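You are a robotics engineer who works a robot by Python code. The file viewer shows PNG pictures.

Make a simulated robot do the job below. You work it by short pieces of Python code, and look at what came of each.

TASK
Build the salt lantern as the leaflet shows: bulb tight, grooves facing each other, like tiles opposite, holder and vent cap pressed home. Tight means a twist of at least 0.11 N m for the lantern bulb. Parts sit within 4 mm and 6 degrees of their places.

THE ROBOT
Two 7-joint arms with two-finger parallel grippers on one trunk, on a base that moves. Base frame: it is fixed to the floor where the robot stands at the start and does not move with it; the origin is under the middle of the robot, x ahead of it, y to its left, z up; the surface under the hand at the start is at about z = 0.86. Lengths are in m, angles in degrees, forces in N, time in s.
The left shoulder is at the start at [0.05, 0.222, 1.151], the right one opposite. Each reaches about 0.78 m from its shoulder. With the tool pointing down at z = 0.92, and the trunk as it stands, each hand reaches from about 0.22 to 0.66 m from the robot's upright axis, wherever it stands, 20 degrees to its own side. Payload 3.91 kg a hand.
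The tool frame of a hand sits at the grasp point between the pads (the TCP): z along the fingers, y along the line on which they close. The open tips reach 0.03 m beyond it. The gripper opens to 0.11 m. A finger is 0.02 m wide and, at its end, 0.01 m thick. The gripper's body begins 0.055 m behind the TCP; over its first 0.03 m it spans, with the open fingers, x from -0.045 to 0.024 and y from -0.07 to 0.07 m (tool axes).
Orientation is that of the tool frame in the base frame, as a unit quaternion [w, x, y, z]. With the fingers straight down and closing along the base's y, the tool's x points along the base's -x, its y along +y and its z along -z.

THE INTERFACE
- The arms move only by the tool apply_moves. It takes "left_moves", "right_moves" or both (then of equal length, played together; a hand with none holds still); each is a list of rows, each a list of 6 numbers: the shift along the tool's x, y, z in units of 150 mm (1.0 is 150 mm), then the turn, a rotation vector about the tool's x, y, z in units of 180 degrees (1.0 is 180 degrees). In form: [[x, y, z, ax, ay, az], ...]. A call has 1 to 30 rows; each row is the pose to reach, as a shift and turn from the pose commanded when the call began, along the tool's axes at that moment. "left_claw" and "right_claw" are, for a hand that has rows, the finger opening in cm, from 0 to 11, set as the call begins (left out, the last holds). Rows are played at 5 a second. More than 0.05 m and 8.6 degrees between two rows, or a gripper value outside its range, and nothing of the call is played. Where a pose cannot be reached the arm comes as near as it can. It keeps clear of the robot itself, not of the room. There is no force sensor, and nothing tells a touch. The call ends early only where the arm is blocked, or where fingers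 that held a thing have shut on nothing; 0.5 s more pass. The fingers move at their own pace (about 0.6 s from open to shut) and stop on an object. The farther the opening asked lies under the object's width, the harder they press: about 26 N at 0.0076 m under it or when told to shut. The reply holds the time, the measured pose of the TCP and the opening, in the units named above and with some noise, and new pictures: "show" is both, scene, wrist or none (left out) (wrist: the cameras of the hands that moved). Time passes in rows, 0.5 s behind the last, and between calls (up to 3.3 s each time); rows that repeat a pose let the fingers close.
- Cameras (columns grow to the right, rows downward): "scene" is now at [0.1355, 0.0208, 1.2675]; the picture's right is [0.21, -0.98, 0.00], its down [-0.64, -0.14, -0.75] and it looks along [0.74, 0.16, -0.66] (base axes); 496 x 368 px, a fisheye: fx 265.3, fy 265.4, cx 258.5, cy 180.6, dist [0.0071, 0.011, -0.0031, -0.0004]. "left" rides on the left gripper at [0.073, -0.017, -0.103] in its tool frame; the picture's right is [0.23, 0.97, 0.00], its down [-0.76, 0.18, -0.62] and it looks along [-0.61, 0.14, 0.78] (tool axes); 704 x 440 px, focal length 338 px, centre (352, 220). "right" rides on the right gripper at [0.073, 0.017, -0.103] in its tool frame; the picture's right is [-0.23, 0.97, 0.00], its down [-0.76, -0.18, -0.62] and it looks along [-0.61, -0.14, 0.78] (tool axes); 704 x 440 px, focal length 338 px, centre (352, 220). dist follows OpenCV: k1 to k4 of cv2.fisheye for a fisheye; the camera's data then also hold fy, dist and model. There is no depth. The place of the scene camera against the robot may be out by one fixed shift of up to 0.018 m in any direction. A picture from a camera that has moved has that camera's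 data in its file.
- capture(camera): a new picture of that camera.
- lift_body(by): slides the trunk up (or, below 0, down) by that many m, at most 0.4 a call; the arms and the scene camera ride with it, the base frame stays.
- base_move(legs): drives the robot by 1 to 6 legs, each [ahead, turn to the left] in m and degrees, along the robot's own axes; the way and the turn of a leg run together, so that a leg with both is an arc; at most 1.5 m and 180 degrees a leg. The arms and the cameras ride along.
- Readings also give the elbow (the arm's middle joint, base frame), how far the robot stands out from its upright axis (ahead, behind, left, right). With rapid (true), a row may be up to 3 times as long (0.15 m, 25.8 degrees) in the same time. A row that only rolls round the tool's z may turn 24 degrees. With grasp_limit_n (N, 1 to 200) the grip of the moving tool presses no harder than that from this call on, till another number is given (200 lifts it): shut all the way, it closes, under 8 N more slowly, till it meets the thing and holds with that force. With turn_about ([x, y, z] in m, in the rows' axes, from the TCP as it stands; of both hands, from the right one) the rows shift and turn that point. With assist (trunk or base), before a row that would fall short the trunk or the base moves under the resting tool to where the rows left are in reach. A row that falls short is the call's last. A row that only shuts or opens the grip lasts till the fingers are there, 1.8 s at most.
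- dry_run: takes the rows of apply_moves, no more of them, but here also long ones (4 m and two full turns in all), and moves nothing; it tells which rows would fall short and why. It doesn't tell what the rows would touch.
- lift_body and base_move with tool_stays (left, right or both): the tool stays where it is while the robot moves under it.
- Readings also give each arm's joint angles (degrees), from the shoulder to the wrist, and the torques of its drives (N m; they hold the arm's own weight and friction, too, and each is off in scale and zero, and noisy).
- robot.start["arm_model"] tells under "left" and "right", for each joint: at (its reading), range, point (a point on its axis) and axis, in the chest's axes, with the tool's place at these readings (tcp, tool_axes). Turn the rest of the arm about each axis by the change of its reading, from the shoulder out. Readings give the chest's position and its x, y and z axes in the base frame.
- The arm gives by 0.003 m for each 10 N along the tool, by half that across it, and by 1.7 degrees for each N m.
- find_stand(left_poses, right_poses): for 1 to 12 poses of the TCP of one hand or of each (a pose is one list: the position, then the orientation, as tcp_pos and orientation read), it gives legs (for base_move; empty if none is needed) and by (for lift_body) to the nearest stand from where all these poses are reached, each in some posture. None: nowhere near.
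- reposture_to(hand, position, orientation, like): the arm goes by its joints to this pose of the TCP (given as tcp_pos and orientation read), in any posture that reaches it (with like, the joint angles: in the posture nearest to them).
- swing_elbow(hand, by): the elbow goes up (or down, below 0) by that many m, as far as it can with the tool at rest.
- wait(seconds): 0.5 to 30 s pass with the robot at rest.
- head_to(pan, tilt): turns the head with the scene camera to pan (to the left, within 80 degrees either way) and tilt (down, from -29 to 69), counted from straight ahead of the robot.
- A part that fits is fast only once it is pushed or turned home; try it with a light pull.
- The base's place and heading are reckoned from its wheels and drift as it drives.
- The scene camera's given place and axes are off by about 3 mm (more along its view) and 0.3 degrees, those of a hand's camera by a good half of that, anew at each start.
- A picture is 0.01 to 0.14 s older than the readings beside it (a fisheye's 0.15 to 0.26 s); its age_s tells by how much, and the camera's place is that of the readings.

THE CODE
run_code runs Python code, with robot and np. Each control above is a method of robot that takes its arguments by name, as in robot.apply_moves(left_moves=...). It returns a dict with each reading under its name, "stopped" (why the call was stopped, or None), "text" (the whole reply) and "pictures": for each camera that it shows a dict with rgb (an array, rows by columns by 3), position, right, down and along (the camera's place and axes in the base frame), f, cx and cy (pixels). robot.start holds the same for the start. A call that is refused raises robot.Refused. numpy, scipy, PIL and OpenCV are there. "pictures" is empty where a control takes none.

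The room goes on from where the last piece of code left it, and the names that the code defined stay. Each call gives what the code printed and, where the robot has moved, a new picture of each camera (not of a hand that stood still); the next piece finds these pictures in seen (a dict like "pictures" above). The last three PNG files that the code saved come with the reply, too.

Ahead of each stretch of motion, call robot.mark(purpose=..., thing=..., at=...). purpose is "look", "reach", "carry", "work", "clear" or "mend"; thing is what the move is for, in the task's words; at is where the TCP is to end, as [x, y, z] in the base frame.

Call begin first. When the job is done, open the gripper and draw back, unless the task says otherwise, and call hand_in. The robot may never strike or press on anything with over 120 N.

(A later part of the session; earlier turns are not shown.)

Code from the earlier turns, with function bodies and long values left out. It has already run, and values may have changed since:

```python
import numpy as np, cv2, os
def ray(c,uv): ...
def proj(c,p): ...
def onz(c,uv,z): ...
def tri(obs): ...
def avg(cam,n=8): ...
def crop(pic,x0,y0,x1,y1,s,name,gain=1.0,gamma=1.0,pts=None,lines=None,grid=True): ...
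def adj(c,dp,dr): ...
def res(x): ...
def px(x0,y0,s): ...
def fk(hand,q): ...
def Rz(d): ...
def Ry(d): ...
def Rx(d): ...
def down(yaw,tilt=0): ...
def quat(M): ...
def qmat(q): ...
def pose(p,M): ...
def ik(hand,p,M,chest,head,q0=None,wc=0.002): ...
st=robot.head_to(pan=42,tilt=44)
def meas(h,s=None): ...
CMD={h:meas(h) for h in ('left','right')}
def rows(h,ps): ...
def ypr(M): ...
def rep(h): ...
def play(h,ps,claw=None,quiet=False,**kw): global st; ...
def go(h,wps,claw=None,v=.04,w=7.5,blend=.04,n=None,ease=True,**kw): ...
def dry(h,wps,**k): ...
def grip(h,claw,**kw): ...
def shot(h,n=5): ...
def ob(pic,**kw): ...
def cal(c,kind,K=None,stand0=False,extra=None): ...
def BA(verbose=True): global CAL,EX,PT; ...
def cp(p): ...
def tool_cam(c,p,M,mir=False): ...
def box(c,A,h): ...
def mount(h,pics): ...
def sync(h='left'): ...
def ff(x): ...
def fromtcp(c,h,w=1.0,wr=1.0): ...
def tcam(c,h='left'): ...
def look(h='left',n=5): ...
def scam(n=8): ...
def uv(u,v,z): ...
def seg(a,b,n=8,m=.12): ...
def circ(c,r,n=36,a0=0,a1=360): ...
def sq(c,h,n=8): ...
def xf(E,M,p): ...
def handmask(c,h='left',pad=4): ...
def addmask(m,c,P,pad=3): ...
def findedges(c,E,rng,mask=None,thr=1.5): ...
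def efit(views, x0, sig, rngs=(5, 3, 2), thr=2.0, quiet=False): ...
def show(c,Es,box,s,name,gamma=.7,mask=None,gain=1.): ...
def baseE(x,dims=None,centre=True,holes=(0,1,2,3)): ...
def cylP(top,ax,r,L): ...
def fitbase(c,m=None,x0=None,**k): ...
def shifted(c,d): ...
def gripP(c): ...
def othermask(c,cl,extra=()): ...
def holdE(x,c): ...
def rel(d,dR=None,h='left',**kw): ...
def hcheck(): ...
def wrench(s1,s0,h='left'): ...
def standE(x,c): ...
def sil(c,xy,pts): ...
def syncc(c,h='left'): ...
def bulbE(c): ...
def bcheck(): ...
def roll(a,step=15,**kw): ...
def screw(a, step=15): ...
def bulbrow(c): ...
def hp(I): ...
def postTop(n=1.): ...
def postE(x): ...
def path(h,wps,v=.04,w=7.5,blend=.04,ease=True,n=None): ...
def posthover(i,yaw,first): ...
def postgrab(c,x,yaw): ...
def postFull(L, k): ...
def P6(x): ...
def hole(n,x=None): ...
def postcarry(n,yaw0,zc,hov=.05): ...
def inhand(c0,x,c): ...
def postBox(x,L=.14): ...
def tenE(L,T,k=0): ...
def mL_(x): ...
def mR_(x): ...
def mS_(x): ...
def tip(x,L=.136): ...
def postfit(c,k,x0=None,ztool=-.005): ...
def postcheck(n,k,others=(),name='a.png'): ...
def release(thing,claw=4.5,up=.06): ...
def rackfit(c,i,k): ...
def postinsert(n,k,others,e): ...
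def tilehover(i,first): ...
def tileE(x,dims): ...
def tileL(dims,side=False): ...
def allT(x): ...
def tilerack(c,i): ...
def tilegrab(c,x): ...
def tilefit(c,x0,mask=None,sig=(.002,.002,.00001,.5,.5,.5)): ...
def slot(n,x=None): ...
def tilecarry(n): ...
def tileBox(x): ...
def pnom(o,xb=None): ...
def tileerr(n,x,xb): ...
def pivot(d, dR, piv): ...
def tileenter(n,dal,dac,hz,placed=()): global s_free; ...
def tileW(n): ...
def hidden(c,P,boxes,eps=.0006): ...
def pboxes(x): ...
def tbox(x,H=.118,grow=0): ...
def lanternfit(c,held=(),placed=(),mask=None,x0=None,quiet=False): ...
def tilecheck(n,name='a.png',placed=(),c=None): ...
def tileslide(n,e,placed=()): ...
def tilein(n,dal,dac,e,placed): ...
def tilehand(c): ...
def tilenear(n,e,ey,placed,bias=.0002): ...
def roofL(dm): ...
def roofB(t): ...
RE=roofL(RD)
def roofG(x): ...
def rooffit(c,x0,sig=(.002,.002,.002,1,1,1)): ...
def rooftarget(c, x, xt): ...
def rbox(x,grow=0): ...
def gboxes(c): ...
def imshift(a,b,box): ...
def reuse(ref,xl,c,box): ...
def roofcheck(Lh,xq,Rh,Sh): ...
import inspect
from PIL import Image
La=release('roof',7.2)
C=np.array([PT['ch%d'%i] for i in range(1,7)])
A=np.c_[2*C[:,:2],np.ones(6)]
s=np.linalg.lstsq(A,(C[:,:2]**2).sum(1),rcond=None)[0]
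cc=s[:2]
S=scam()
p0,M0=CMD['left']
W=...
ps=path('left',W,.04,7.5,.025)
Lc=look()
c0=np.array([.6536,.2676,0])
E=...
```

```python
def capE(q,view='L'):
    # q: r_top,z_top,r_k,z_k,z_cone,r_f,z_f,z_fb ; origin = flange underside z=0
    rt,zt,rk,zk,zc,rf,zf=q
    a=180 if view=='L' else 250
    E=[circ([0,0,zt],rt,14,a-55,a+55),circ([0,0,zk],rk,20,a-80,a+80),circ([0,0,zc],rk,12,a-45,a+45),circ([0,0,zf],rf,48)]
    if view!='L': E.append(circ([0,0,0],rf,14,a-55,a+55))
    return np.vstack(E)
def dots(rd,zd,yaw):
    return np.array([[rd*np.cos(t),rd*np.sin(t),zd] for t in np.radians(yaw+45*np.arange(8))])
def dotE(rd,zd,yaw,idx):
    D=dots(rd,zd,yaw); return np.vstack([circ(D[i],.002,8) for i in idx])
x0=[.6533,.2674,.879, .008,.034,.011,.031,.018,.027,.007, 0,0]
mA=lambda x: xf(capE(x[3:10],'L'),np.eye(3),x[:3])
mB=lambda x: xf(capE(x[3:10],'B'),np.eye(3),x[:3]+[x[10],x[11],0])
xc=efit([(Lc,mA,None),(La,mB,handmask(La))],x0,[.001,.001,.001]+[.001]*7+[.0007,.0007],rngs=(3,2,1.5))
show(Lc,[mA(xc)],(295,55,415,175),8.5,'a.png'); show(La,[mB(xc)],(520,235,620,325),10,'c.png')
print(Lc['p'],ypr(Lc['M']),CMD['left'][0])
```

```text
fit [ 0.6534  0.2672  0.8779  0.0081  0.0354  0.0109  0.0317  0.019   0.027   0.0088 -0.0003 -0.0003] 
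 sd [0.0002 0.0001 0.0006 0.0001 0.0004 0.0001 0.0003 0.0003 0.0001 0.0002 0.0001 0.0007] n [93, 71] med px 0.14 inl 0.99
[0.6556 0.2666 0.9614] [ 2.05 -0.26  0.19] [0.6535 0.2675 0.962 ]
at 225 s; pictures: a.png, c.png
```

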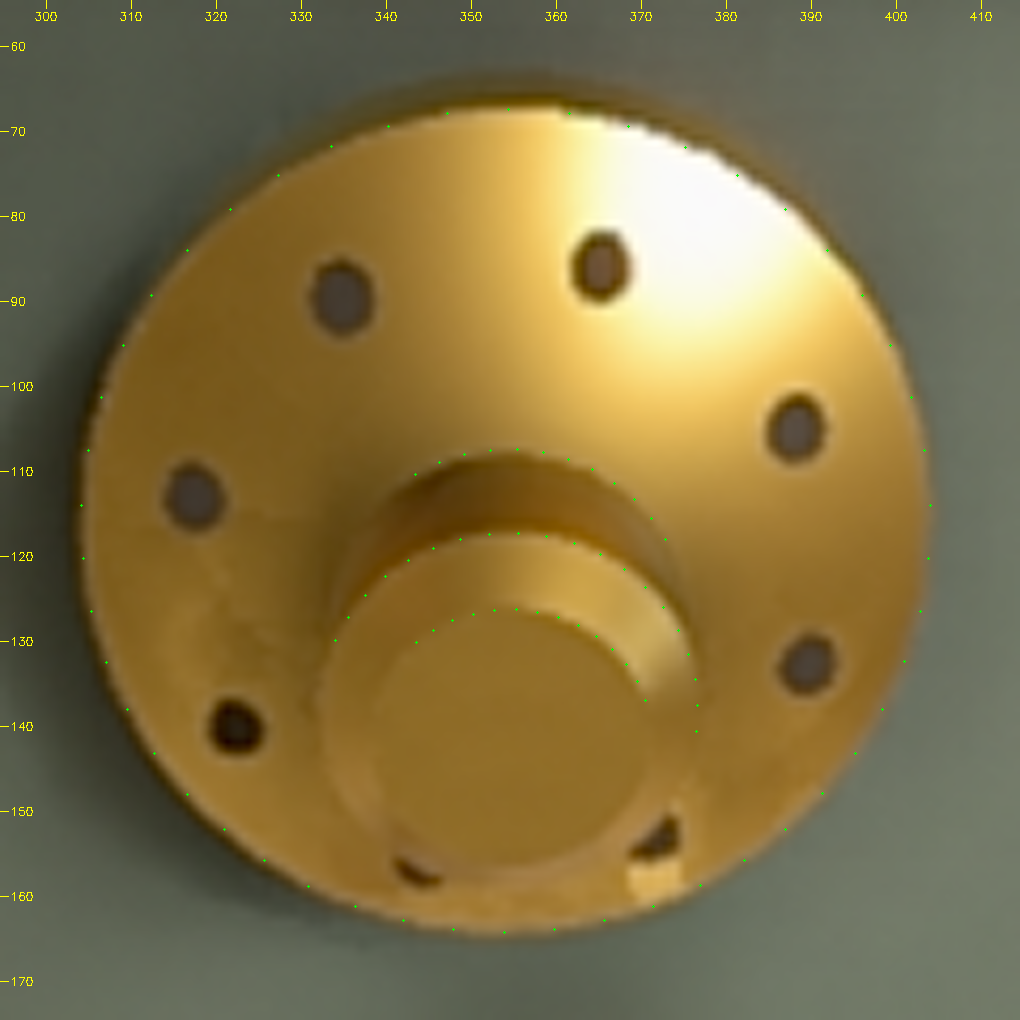

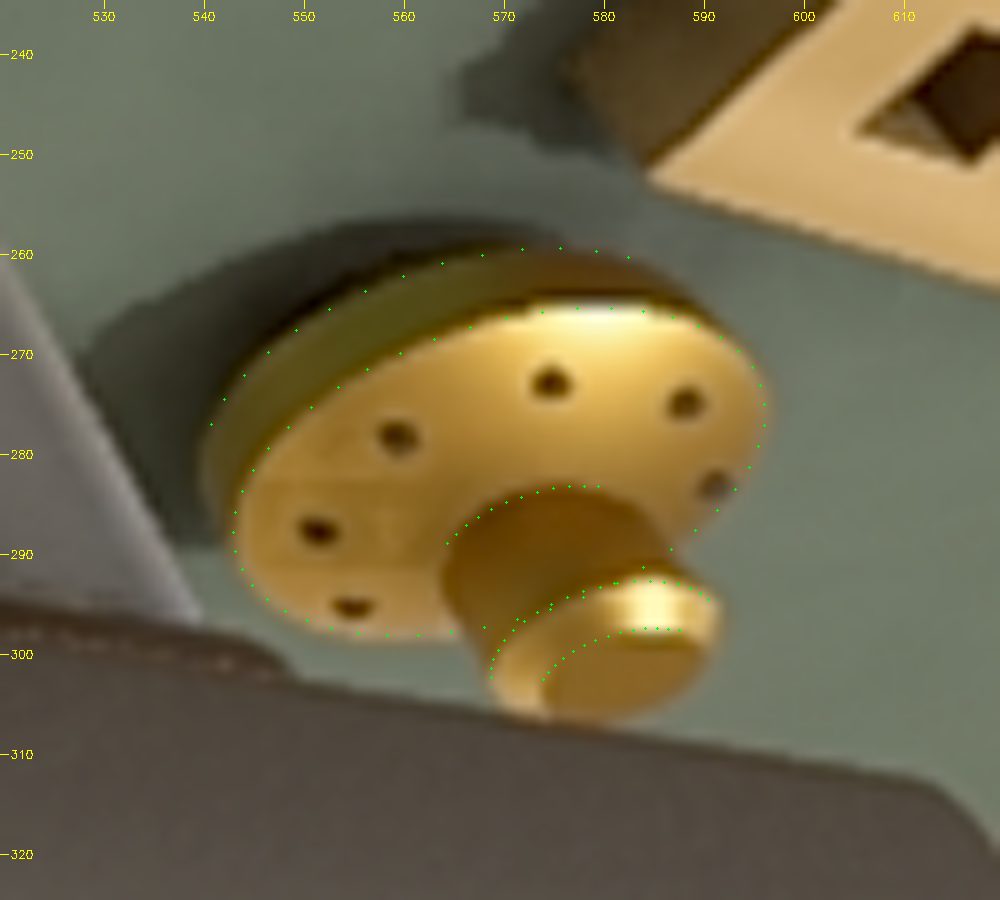

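```python
CQ=xc[3:10].copy()
syncc(Lc)
robot.mark(purpose='reach',thing='vent cap',at=[.6534,.2672,.928])
go('left',[(np.array([.6534,.2672,.928]),down(2))],claw=3.4,v=.014)
Ld=look(); 
CE=np.vstack([capE(CQ,'L'),dotE(.0201,.0133,-.8,range(8))])
def capfit(c,x0,sig=(.002,.002,.002,3,1.5,1.5),E=None,**k):
    E=CE if E is None else E
    m=handmask(c)
    return efit([(c,lambda x:xf(E,P6(x),x[:3]),m)],x0,sig,rngs=(3,2,1.5),**k)
xd=capfit(Ld,[*xc[:3],0,0,0],sig=(.002,.002,.002,1,.2,.2))
print('cap in tool',Ld['M'].T@(xd[:3]-Ld['p']))
show(Ld,[xf(CE,P6(xd),xd[:3])],(270,70,430,220),6.5,'a.png')
```

```text
left t 226.6 tcp [0.6529 0.2662 0.9281] err mm [-0.5 -1.   0.1] ypr [ 1.72  0.   -0.23] cmd [2. 0. 0.] grip 0.0341 
   q [75.3, 78.3, -88.7, 77.8, 90.0, -76.5, 16.0] tau [7.77, 3.08, 6.22, -0.18, -0.03, -0.01, 0.05] chest [0.1234, -0.1422, 1.2046]  
fit [ 0.6529  0.2658  0.8786  0.0084 -0.0682 -0.1442] 
 sd [0.0001 0.0001 0.0002 0.2396 0.1352 0.1014] n [108] med px 0.23 inl 0.95
cap in tool [ 0.0001 -0.0002  0.0495]
at 227 s; pictures: scene, left, a.png
```

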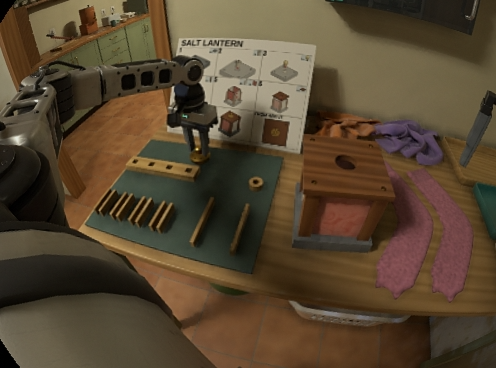

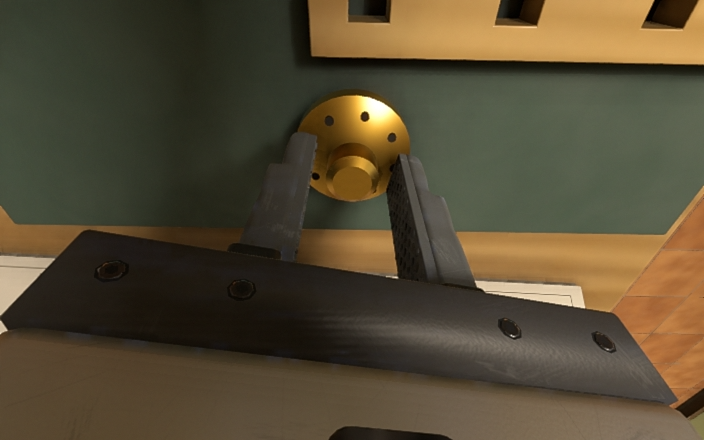

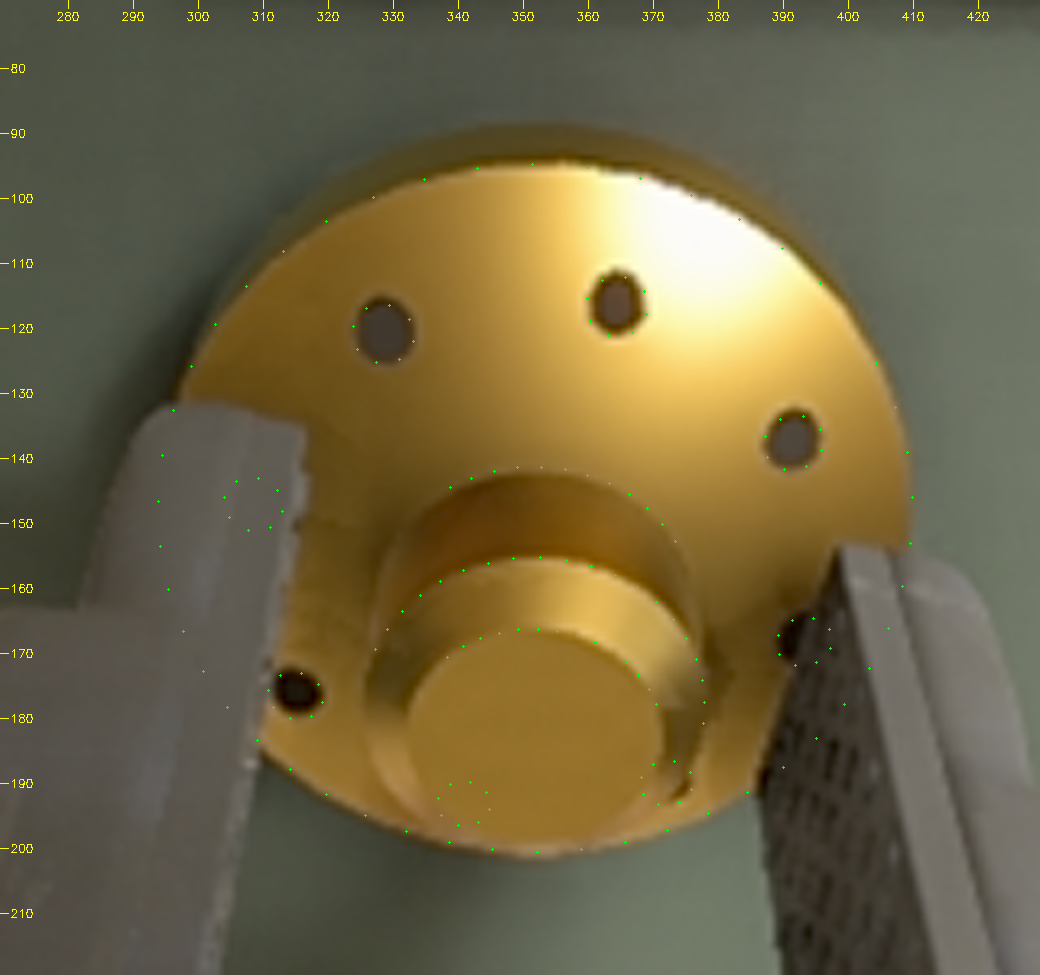

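```python
grip('left',0,grasp_limit_n=200)
Le=look()
CE2=np.vstack([circ([0,0,CQ[1]],CQ[0],12,125,235),circ([0,0,CQ[3]],CQ[2],14,135,225),circ([0,0,CQ[4]],CQ[2],10,140,215),circ([0,0,CQ[6]],CQ[5],30,112,245),circ([0,0,CQ[6]],CQ[5],6,-18,14),circ([0,0,0],CQ[5],16,125,215),dotE(.0201,.0133,-.8,(3,4,5))])
def capfit(c,x0,sig=(.002,.002,.002,3,1.5,1.5),E=None,**k):
    E=CE2 if E is None else E
    return efit([(c,lambda x:xf(E,P6(x),x[:3]),None)],x0,sig,rngs=(3,2,1.5),**k)
xe=capfit(Le,inhand(Ld,xd,Le))
print('cap in tool',Le['M'].T@(xe[:3]-Le['p']))
show(Le,[xf(CE2,P6(xe),xe[:3])],(270,70,430,220),6.5,'a.png')
```

```text
left t 227.1 tcp [0.6529 0.2662 0.9283] err mm [-0.5 -1.   0.3] ypr [ 1.72  0.   -0.23] cmd [2. 0. 0.] grip 0.0208 
   q [75.3, 78.3, -88.7, 77.8, 90.0, -76.5, 16.0] tau [7.08, 2.62, 5.97, -0.38, 0.0, 0.0, 0.01] chest [0.1233, -0.1423, 1.2046]  
fit [ 0.6532  0.2662  0.8784  0.0278 -0.1014 -0.2425] 
 sd [0.0001 0.0001 0.0002 0.2659 0.1953 0.127 ] n [106] med px 0.15 inl 0.97
cap in tool [-0.0003  0.0002  0.0499]
at 227 s; pictures: scene, left, a.png
```

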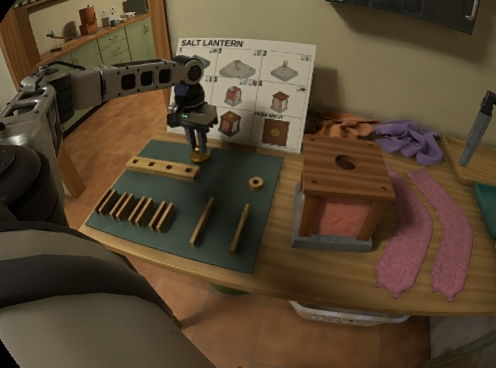

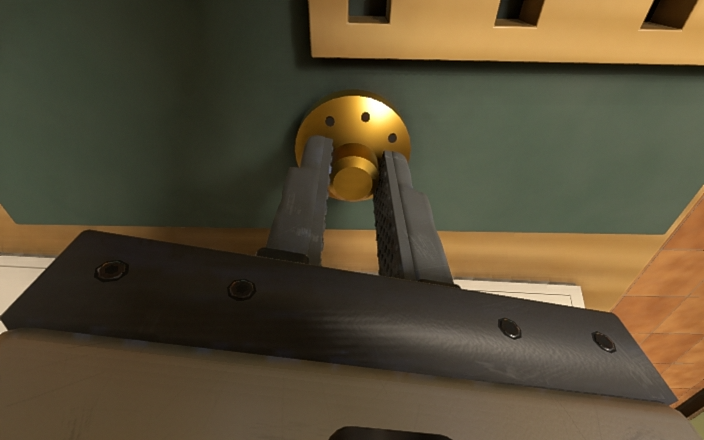

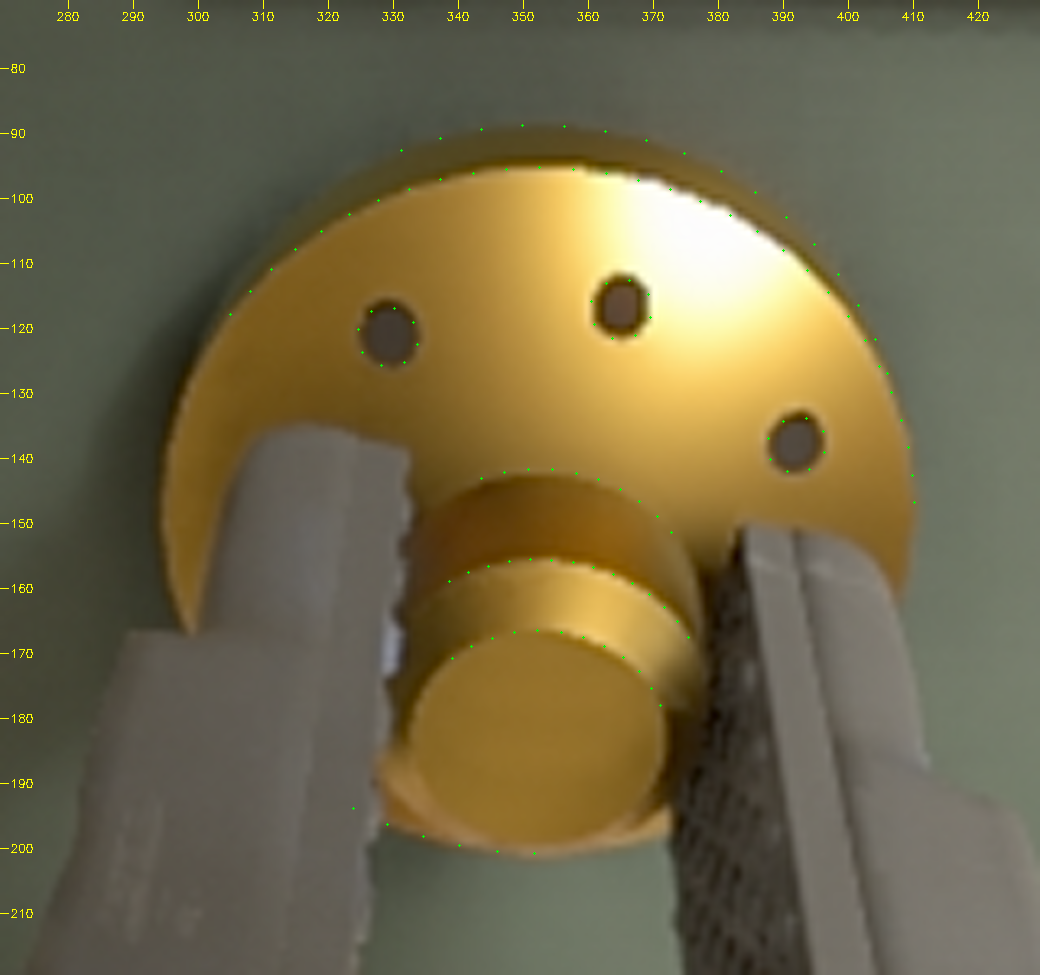

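```python
p0,M0=CMD['left']
W=[(p0+[0,0,.05],None,.025),(np.array([.64,.12,1.11]),down(12)),(np.array([.6213,-.0915,1.125]),down(22.3)),(np.array([.6213,-.0915,1.094]),down(22.3),.018)]
ps=path('left',W,.04,7.5,.035)
print(np.round([p for p,M in ps],4))
dry('left',W)
robot.mark(purpose='carry',thing='vent cap',at=[.6213,-.0915,1.075])
go('left',W,blend=.035)
Lf=look(); sf=st; Image.fromarray(Lf['rgb']).save('L.png')
```

```text
[[ 0.6534  0.2672  0.9405]
 [ 0.6532  0.2654  0.9662]
 [ 0.6519  0.2506  0.9919]
 [ 0.6493  0.2226  1.018 ]
 [ 0.6466  0.1929  1.0446]
 [ 0.6439  0.1632  1.0712]
 [ 0.6412  0.133   1.0967]
 [ 0.6381  0.098   1.1108]
 [ 0.6346  0.0586  1.1144]
 [ 0.6311  0.0189  1.1172]
 [ 0.6275 -0.0209  1.12  ]
 [ 0.624  -0.0605  1.1228]
 [ 0.6217 -0.0868  1.1185]
 [ 0.6213 -0.0915  1.103 ]
 [ 0.6213 -0.0915  1.0953]
 [ 0.6213 -0.0915  1.094 ]]
16 rows; every row is in reach
left t 230.7 tcp [ 0.6193 -0.0904  1.0956] err mm [-2.   1.1  1.6] ypr [22.15  0.36 -0.05] cmd [22.3  0.   0. ] grip 0.0208 
   q [96.6, 40.1, -83.9, 94.4, 96.2, -99.8, 92.0] tau [11.45, -0.1, 6.47, -0.52, -0.01, 0.14, 0.05] chest [0.1236, -0.1415, 1.2026]
at 231 s; pictures: scene, left, L.png
```

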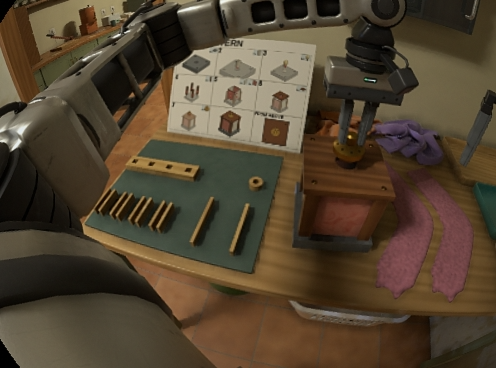

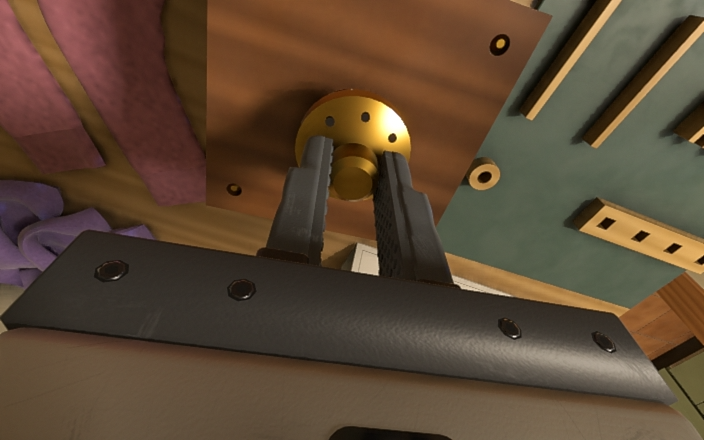

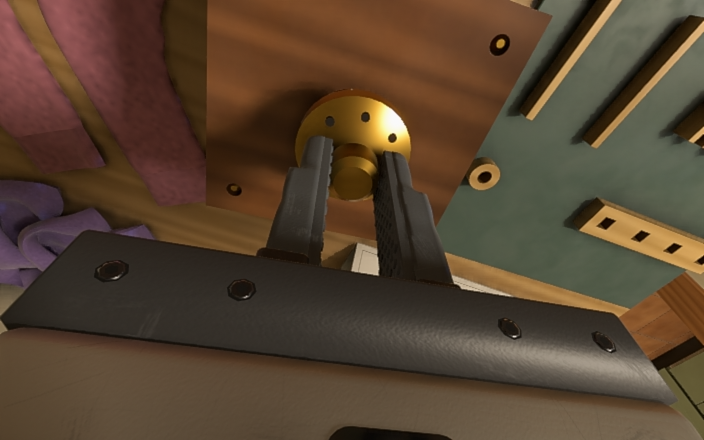

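```python
def capstate(c,xprev,cprev,xr0,pic=True):
    xq=capfit(c,inhand(cprev,xprev,c),quiet=True)
    m=handmask(c); m2=addmask(m,c,cylP(xq[:3]+[0,0,.012],np.array([0,0,1.]),.030,.014)); m=m if m2 is None else m2
    xr=efit([(c,lambda x:xf(RE,P6(x),x[:3]),m)],xr0,(.002,.002,.002,1,.3,.3),rngs=(6,3,2))
    print('cap',np.round(xq,4),'in tool',np.round(c['M'].T@(xq[:3]-c['p']),4))
    print('cap - roof mm',np.round((xq[:3]-xr[:3])*1e3,2),'ang',np.round(xq[3:]-xr[3:],2))
    if pic: show(c,[xf(RE,P6(xr),xr[:3]),xf(CE2,P6(xq),xq[:3])],(180,0,600,260),2.8,'a.png')
    return xq,xr
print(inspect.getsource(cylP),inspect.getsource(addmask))
xf_,xr_=capstate(Lf,xe,Le,[.6213,-.0915,1.023,19.85,0,0])
Rf=look('right'); Sf=scam()
crop(Rf,560,0,704,130,7,'b.png',gamma=.7); crop(Sf,315,120,380,185,14,'c.png',gamma=.7)
```

```text
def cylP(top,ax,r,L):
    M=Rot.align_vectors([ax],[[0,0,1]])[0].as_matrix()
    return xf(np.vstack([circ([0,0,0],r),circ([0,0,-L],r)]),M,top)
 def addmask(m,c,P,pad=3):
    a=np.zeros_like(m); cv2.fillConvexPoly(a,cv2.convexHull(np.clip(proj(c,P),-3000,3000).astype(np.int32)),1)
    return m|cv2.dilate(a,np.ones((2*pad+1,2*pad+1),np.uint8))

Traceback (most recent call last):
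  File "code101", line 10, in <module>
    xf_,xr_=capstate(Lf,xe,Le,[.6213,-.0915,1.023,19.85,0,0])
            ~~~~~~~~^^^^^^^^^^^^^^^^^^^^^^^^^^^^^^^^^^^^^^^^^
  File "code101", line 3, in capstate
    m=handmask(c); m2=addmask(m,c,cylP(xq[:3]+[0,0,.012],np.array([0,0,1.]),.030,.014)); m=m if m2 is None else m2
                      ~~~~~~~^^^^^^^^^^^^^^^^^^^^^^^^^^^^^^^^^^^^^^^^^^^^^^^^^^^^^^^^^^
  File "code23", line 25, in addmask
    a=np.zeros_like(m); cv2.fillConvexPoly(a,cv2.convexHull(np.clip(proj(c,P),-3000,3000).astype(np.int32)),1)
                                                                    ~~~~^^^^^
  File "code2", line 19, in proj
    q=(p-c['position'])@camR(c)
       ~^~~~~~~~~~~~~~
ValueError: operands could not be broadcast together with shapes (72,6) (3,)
at 231 s; pictures: none, as the robot has not moved
```

```python
def capstate(c,xprev,cprev,xr0,pic=True):
    xq=capfit(c,inhand(cprev,xprev,c),quiet=True)
    m=addmask(handmask(c),c,cylP(xq[:3]+[0,0,.012],np.array([0,0,1.]),.030,.014)[:,:3])
    xr=efit([(c,lambda x:xf(RE,P6(x),x[:3]),m)],xr0,(.002,.002,.002,1,.3,.3),rngs=(6,3,2))
    print('cap',np.round(xq,4),'in tool',np.round(c['M'].T@(xq[:3]-c['p']),4))
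    print('cap - roof mm',np.round((xq[:3]-xr[:3])*1e3,2),'ang',np.round(xq[3:]-xr[3:],2))
    if pic: show(c,[xf(RE,P6(xr),xr[:3]),xf(CE2,P6(xq),xq[:3])],(180,0,600,260),2.8,'a.png')
    return xq,xr
xf_,xr_=capstate(Lf,xe,Le,[.6213,-.0915,1.023,19.85,0,0])
Rf=look('right'); Sf=scam()
crop(Rf,560,0,704,130,7,'b.png',gamma=.7); crop(Sf,315,120,380,185,14,'c.png',gamma=.7)
```

```text
fit [ 0.6209 -0.0917  1.022  19.684  -0.2319 -0.1014] 
 sd [0.0001 0.0001 0.0001 0.0566 0.1571 0.1131] n [89] med px 0.13 inl 0.91
cap [ 0.6193 -0.0902  1.0452 20.6808  0.0382  0.4262] in tool [-0.0003  0.0003  0.0504]
cap - roof mm [-1.61  1.57 23.21] ang [1.   0.27 0.53]
at 231 s; pictures: a.png, b.png, c.png
```

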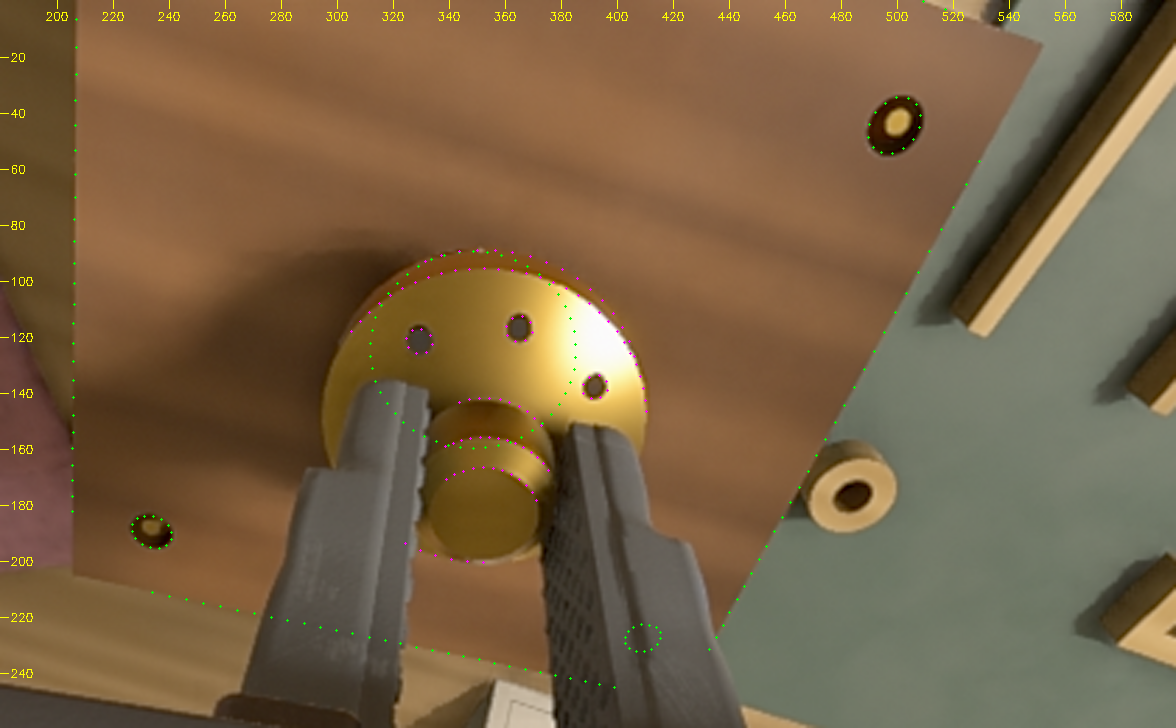

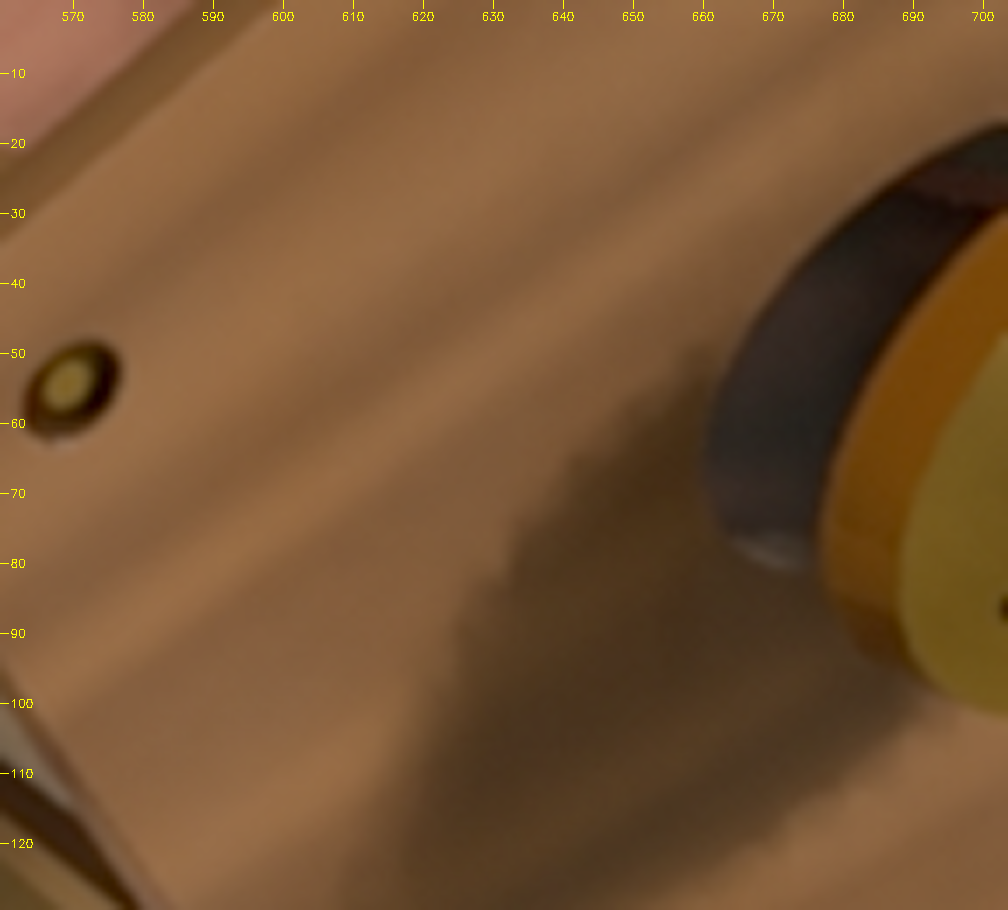

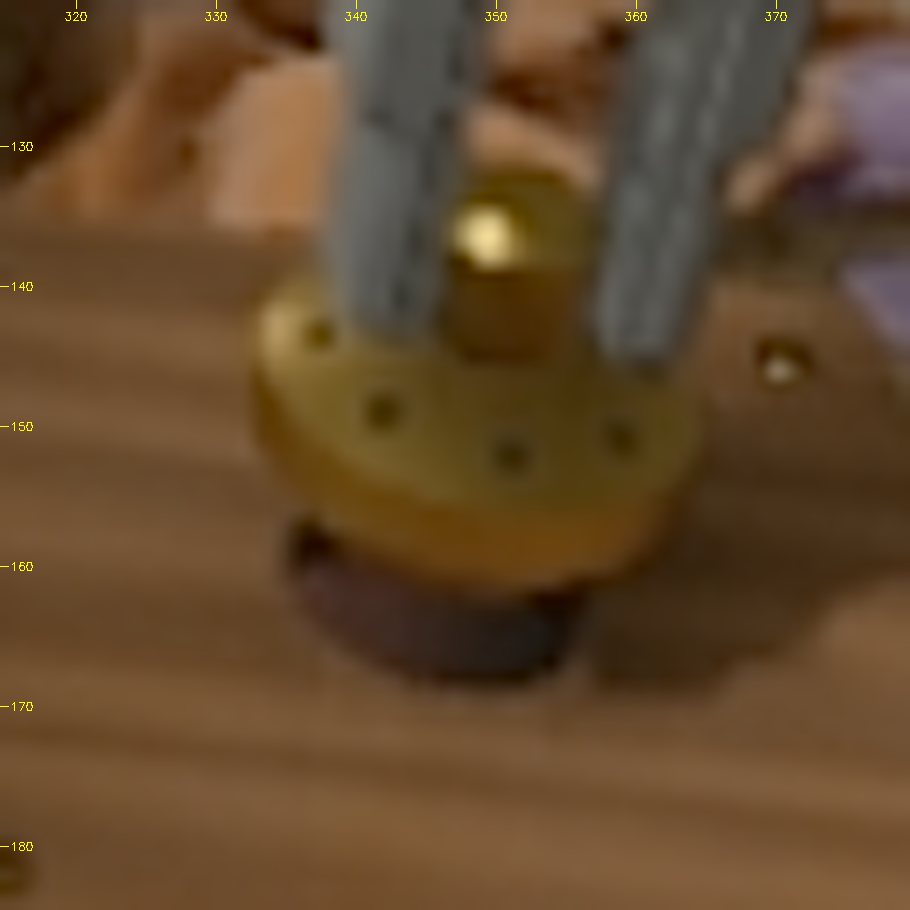

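```python
rel([.0016,-.0015,-.0095],Rz(-.8),v=.005)
Lg=look(); sg=st
xg_,xr_=capstate(Lg,xf_,Lf,xr_)
wrench(sg,sf)
Rf=look('right'); Sf=scam()
crop(Rf,560,0,704,130,7,'b.png',gamma=.7); crop(Sf,315,120,380,185,14,'c.png',gamma=.7)
```

```text
left t 231.6 tcp [ 0.6215 -0.092   1.0858] err mm [-1.4  1.   1.3] ypr [21.45  0.25 -0.07] cmd [21.5  0.   0. ] grip 0.0208 
   q [95.6, 39.9, -84.3, 94.3, 95.3, -98.9, 91.4] tau [11.51, -0.87, 6.58, -0.89, -0.03, 0.17, 0.01] chest [0.1237, -0.1415, 1.2026]  
fit [ 0.6221 -0.092   1.0208 19.612  -0.2631  0.031 ] 
 sd [0.0001 0.0001 0.0001 0.0637 0.16   0.1143] n [85] med px 0.19 inl 0.92
cap [ 0.6215 -0.0918  1.0356 20.1004  0.0503  0.3504] in tool [-0.0003  0.0003  0.0502]
cap - roof mm [-0.57  0.17 14.86] ang [0.49 0.31 0.32]
force by hand N [ 0.2 -0.2  0.2]
at 232 s; pictures: scene, left, a.png, b.png, c.png
```

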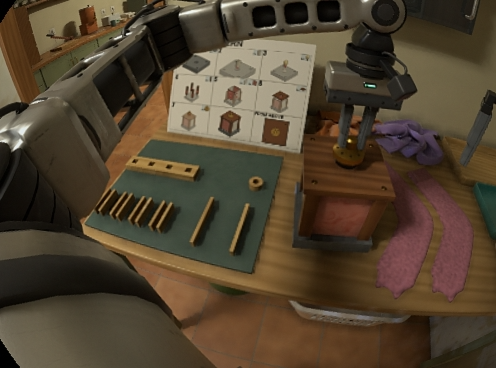

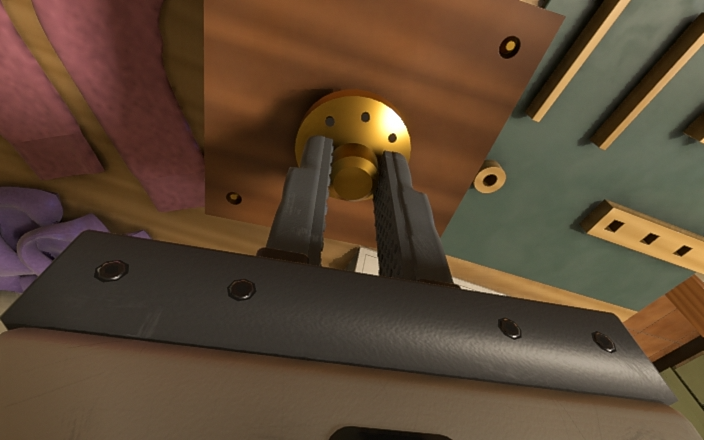

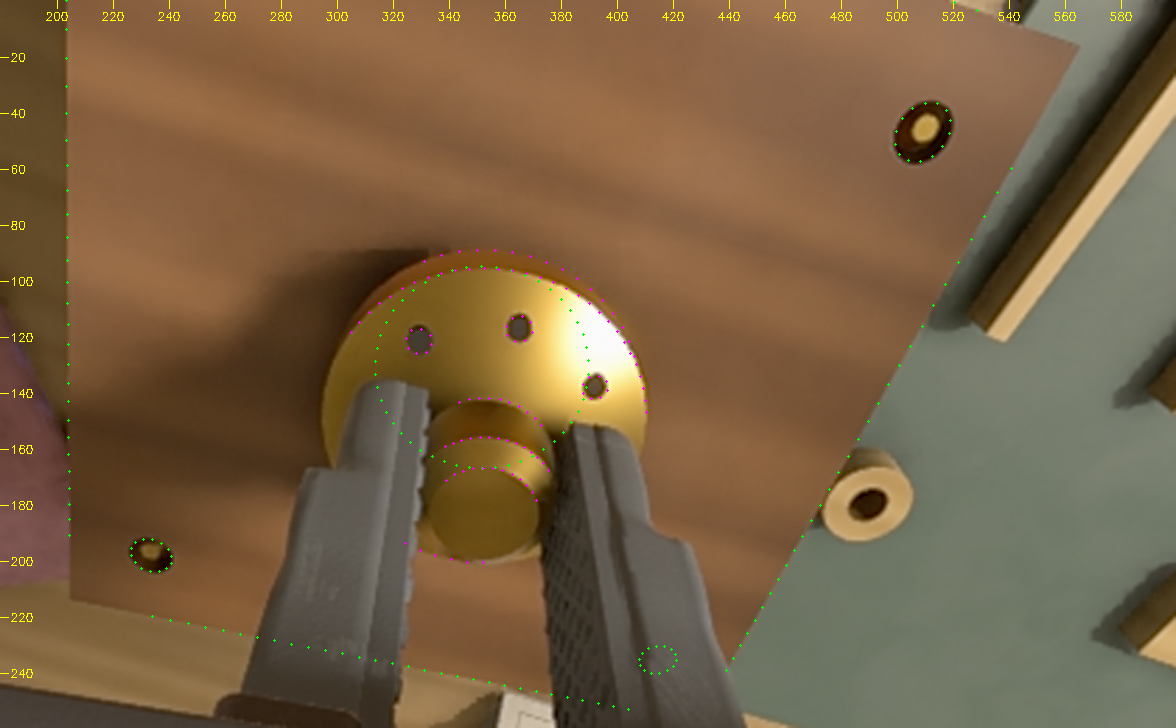

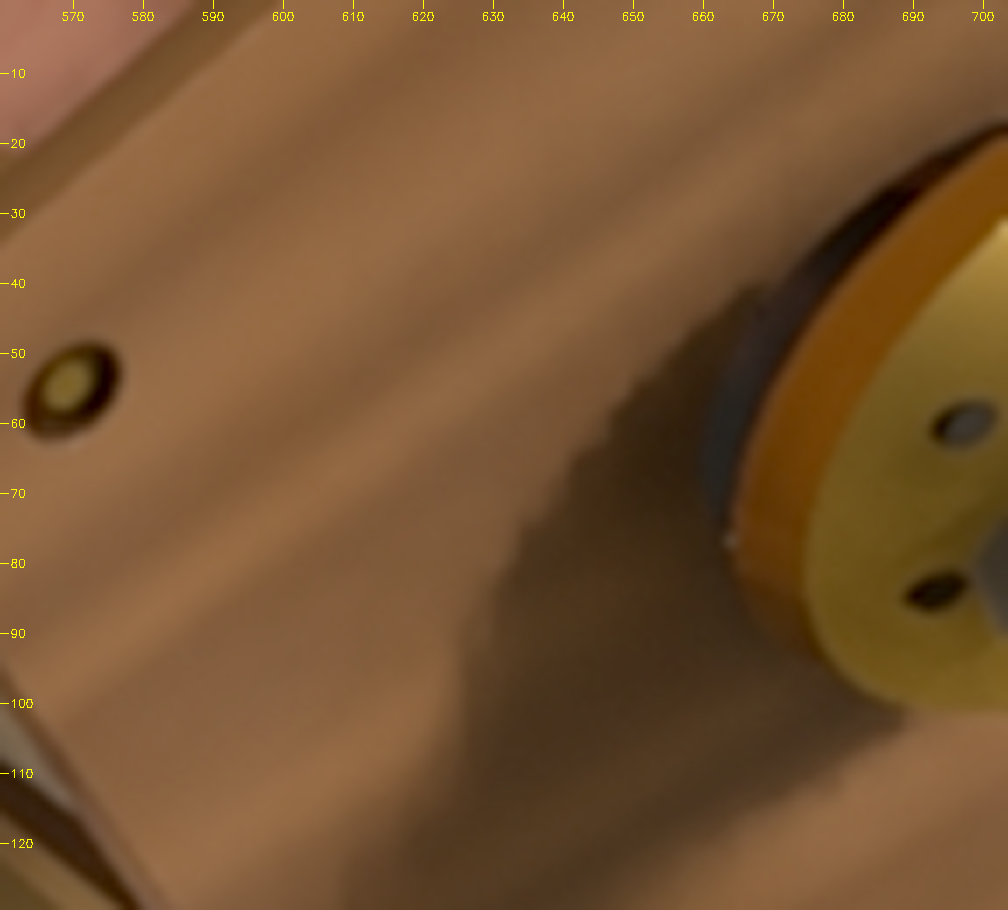

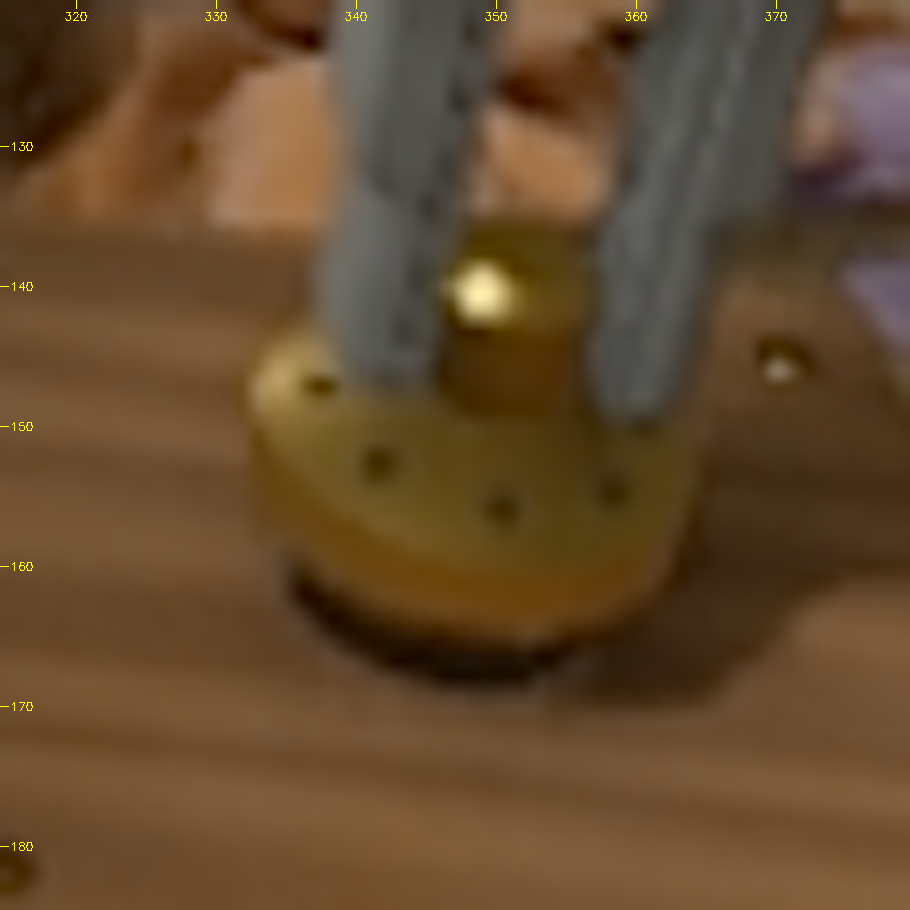

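```python
robot.mark(purpose='work',thing='vent cap',at=[.6218,-.092,1.071])
rel([.0005,-.0002,-.013],v=.004)
Lh2=look(); sh2=st
xh_,xr_=capstate(Lh2,xg_,Lg,xr_)
wrench(sh2,sg)
Rf=look('right'); Sf=scam()
crop(Rf,560,0,704,130,7,'b.png',gamma=.7); crop(Sf,315,120,380,185,14,'c.png',gamma=.7)
```

```text
left t 232.9 tcp [ 0.6222 -0.0921  1.0731] err mm [-1.2  1.1  1.6] ypr [20.98  0.25 -0.07] cmd [21.5  0.   0. ] grip 0.0208 
   q [94.2, 40.1, -84.7, 94.8, 94.2, -97.6, 91.0] tau [11.14, 0.09, 6.44, -0.44, -0.06, 0.2, 0.0] chest [0.1237, -0.1415, 1.2026]  
fit [ 0.6225 -0.0914  1.0213 19.6253 -0.2895  0.1017] 
 sd [0.0001 0.0001 0.0001 0.0504 0.1341 0.084 ] n [90] med px 0.15 inl 0.89
cap [ 0.6222 -0.0919  1.0227 19.5514 -0.0614  0.5366] in tool [-0.0003  0.0003  0.0504]
cap - roof mm [-0.28 -0.48  1.43] ang [-0.07  0.23  0.43]
force by hand N [ 0.1  0.  -0.7]
at 233 s; pictures: scene, left, a.png, b.png, c.png
```

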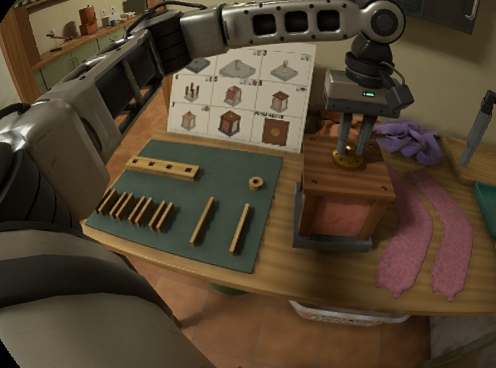

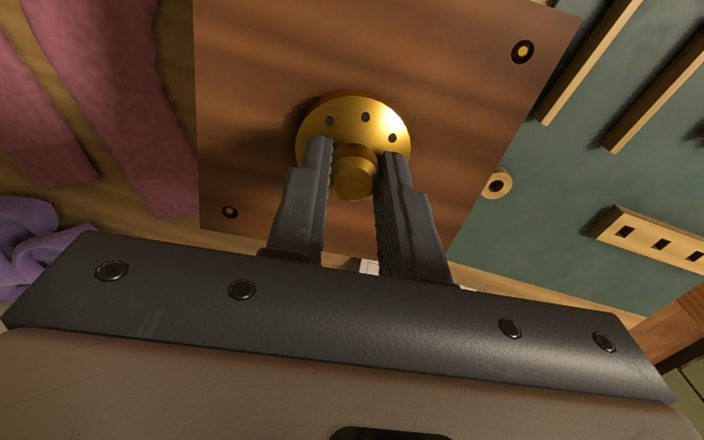

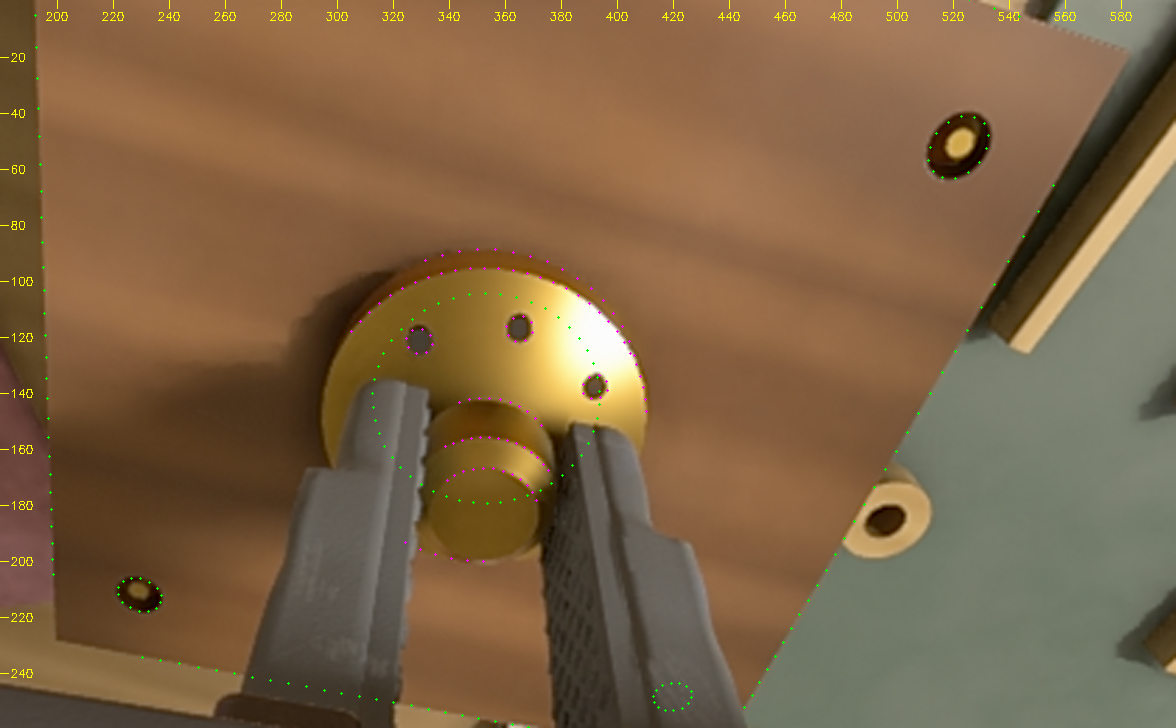

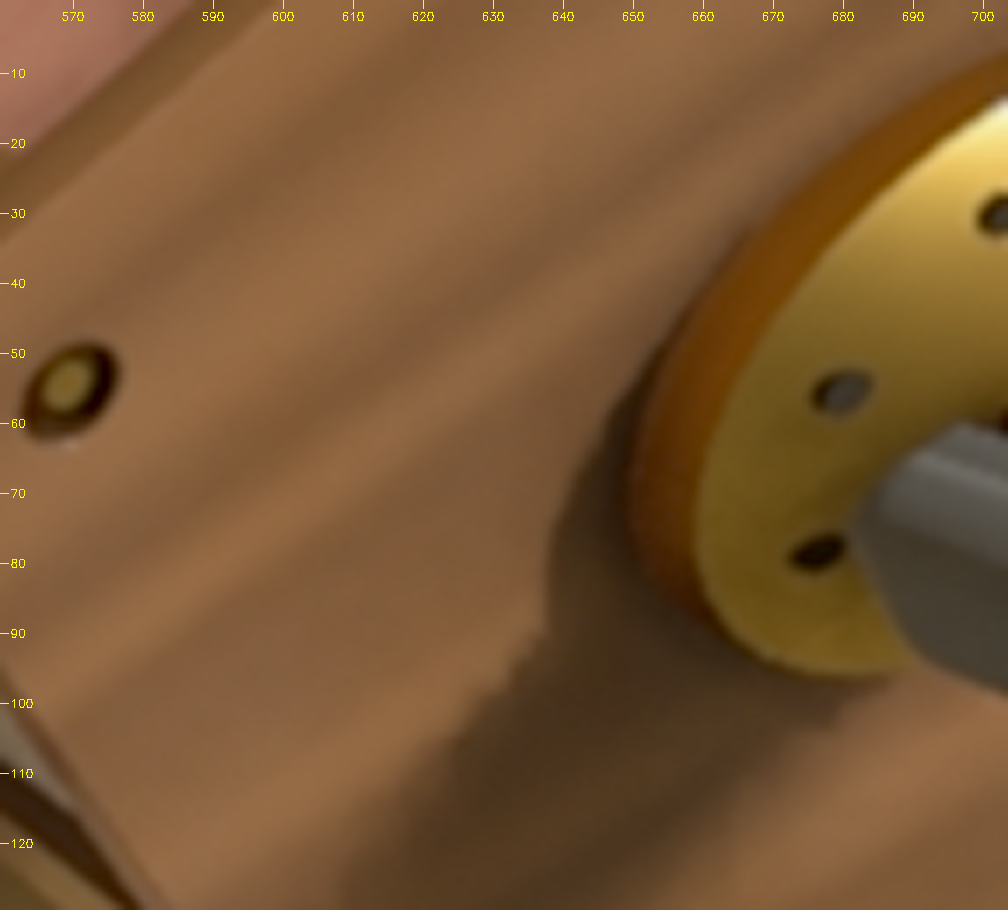

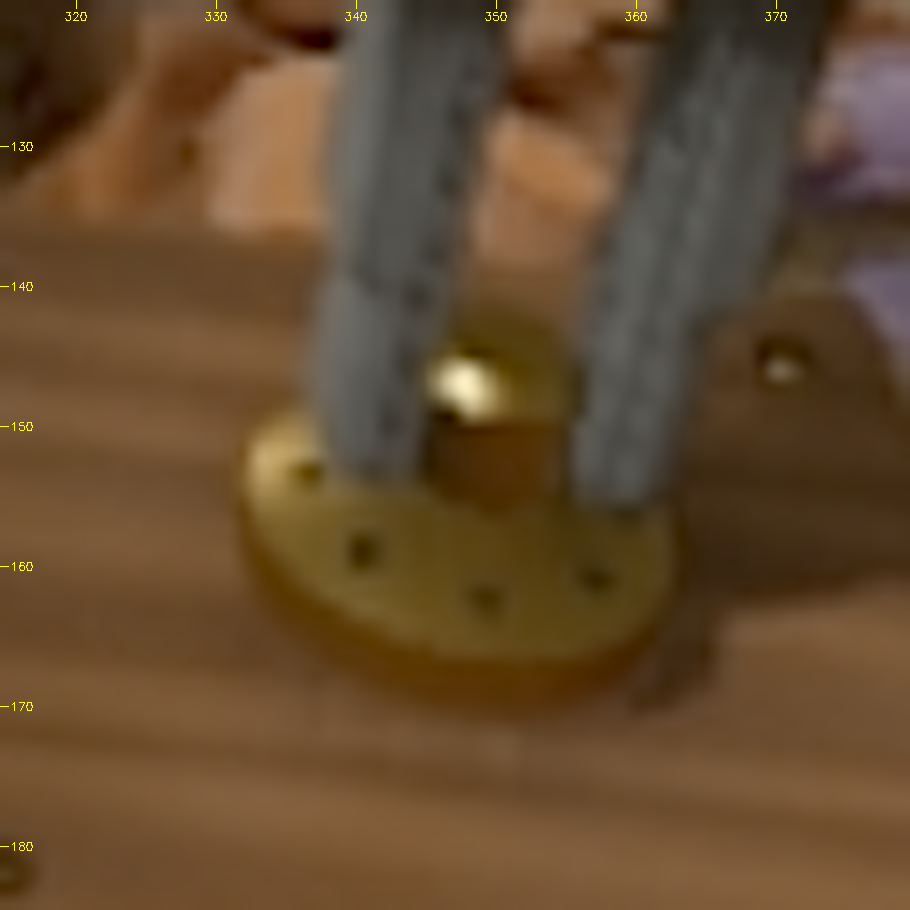

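```python
R0=Rf; S0=Sf; z_free=CMD['left'][0][2]
rel([.0001,.0002,-.008],v=.002)
Li=look(); si=st
xi_,xr_=capstate(Li,xh_,Lh2,xr_)
wrench(si,sg)
Rf=look('right'); Sf=scam()
crop(Rf,560,0,704,130,7,'b.png',gamma=.7); crop(Sf,315,120,380,185,14,'c.png',gamma=.7)
```

```text
left t 234.4 tcp [ 0.6216 -0.0915  1.0726] err mm [-1.9  1.5  9.1] ypr [20.98  0.04 -0.23] cmd [21.5  0.   0. ] grip 0.0208 
   q [94.0, 40.2, -84.7, 94.9, 93.7, -97.4, 91.0] tau [5.81, -0.58, 2.75, -0.65, 0.07, 0.57, -0.04] chest [0.1223, -0.1415, 1.2043]  
fit [ 0.6219 -0.0913  1.0222 19.5901 -0.2767  0.1447] 
 sd [0.0001 0.0001 0.0001 0.0511 0.1323 0.0816] n [89] med px 0.17 inl 0.92
cap [ 0.6218 -0.0913  1.0221 19.5722 -0.0232  0.3044] in tool [-0.0003  0.0004  0.0505]
cap - roof mm [-0.09 -0.04 -0.06] ang [-0.02  0.25  0.16]
force by hand N [  0.4  -2.  -13.6]
at 234 s; pictures: scene, a.png, b.png, c.png
```

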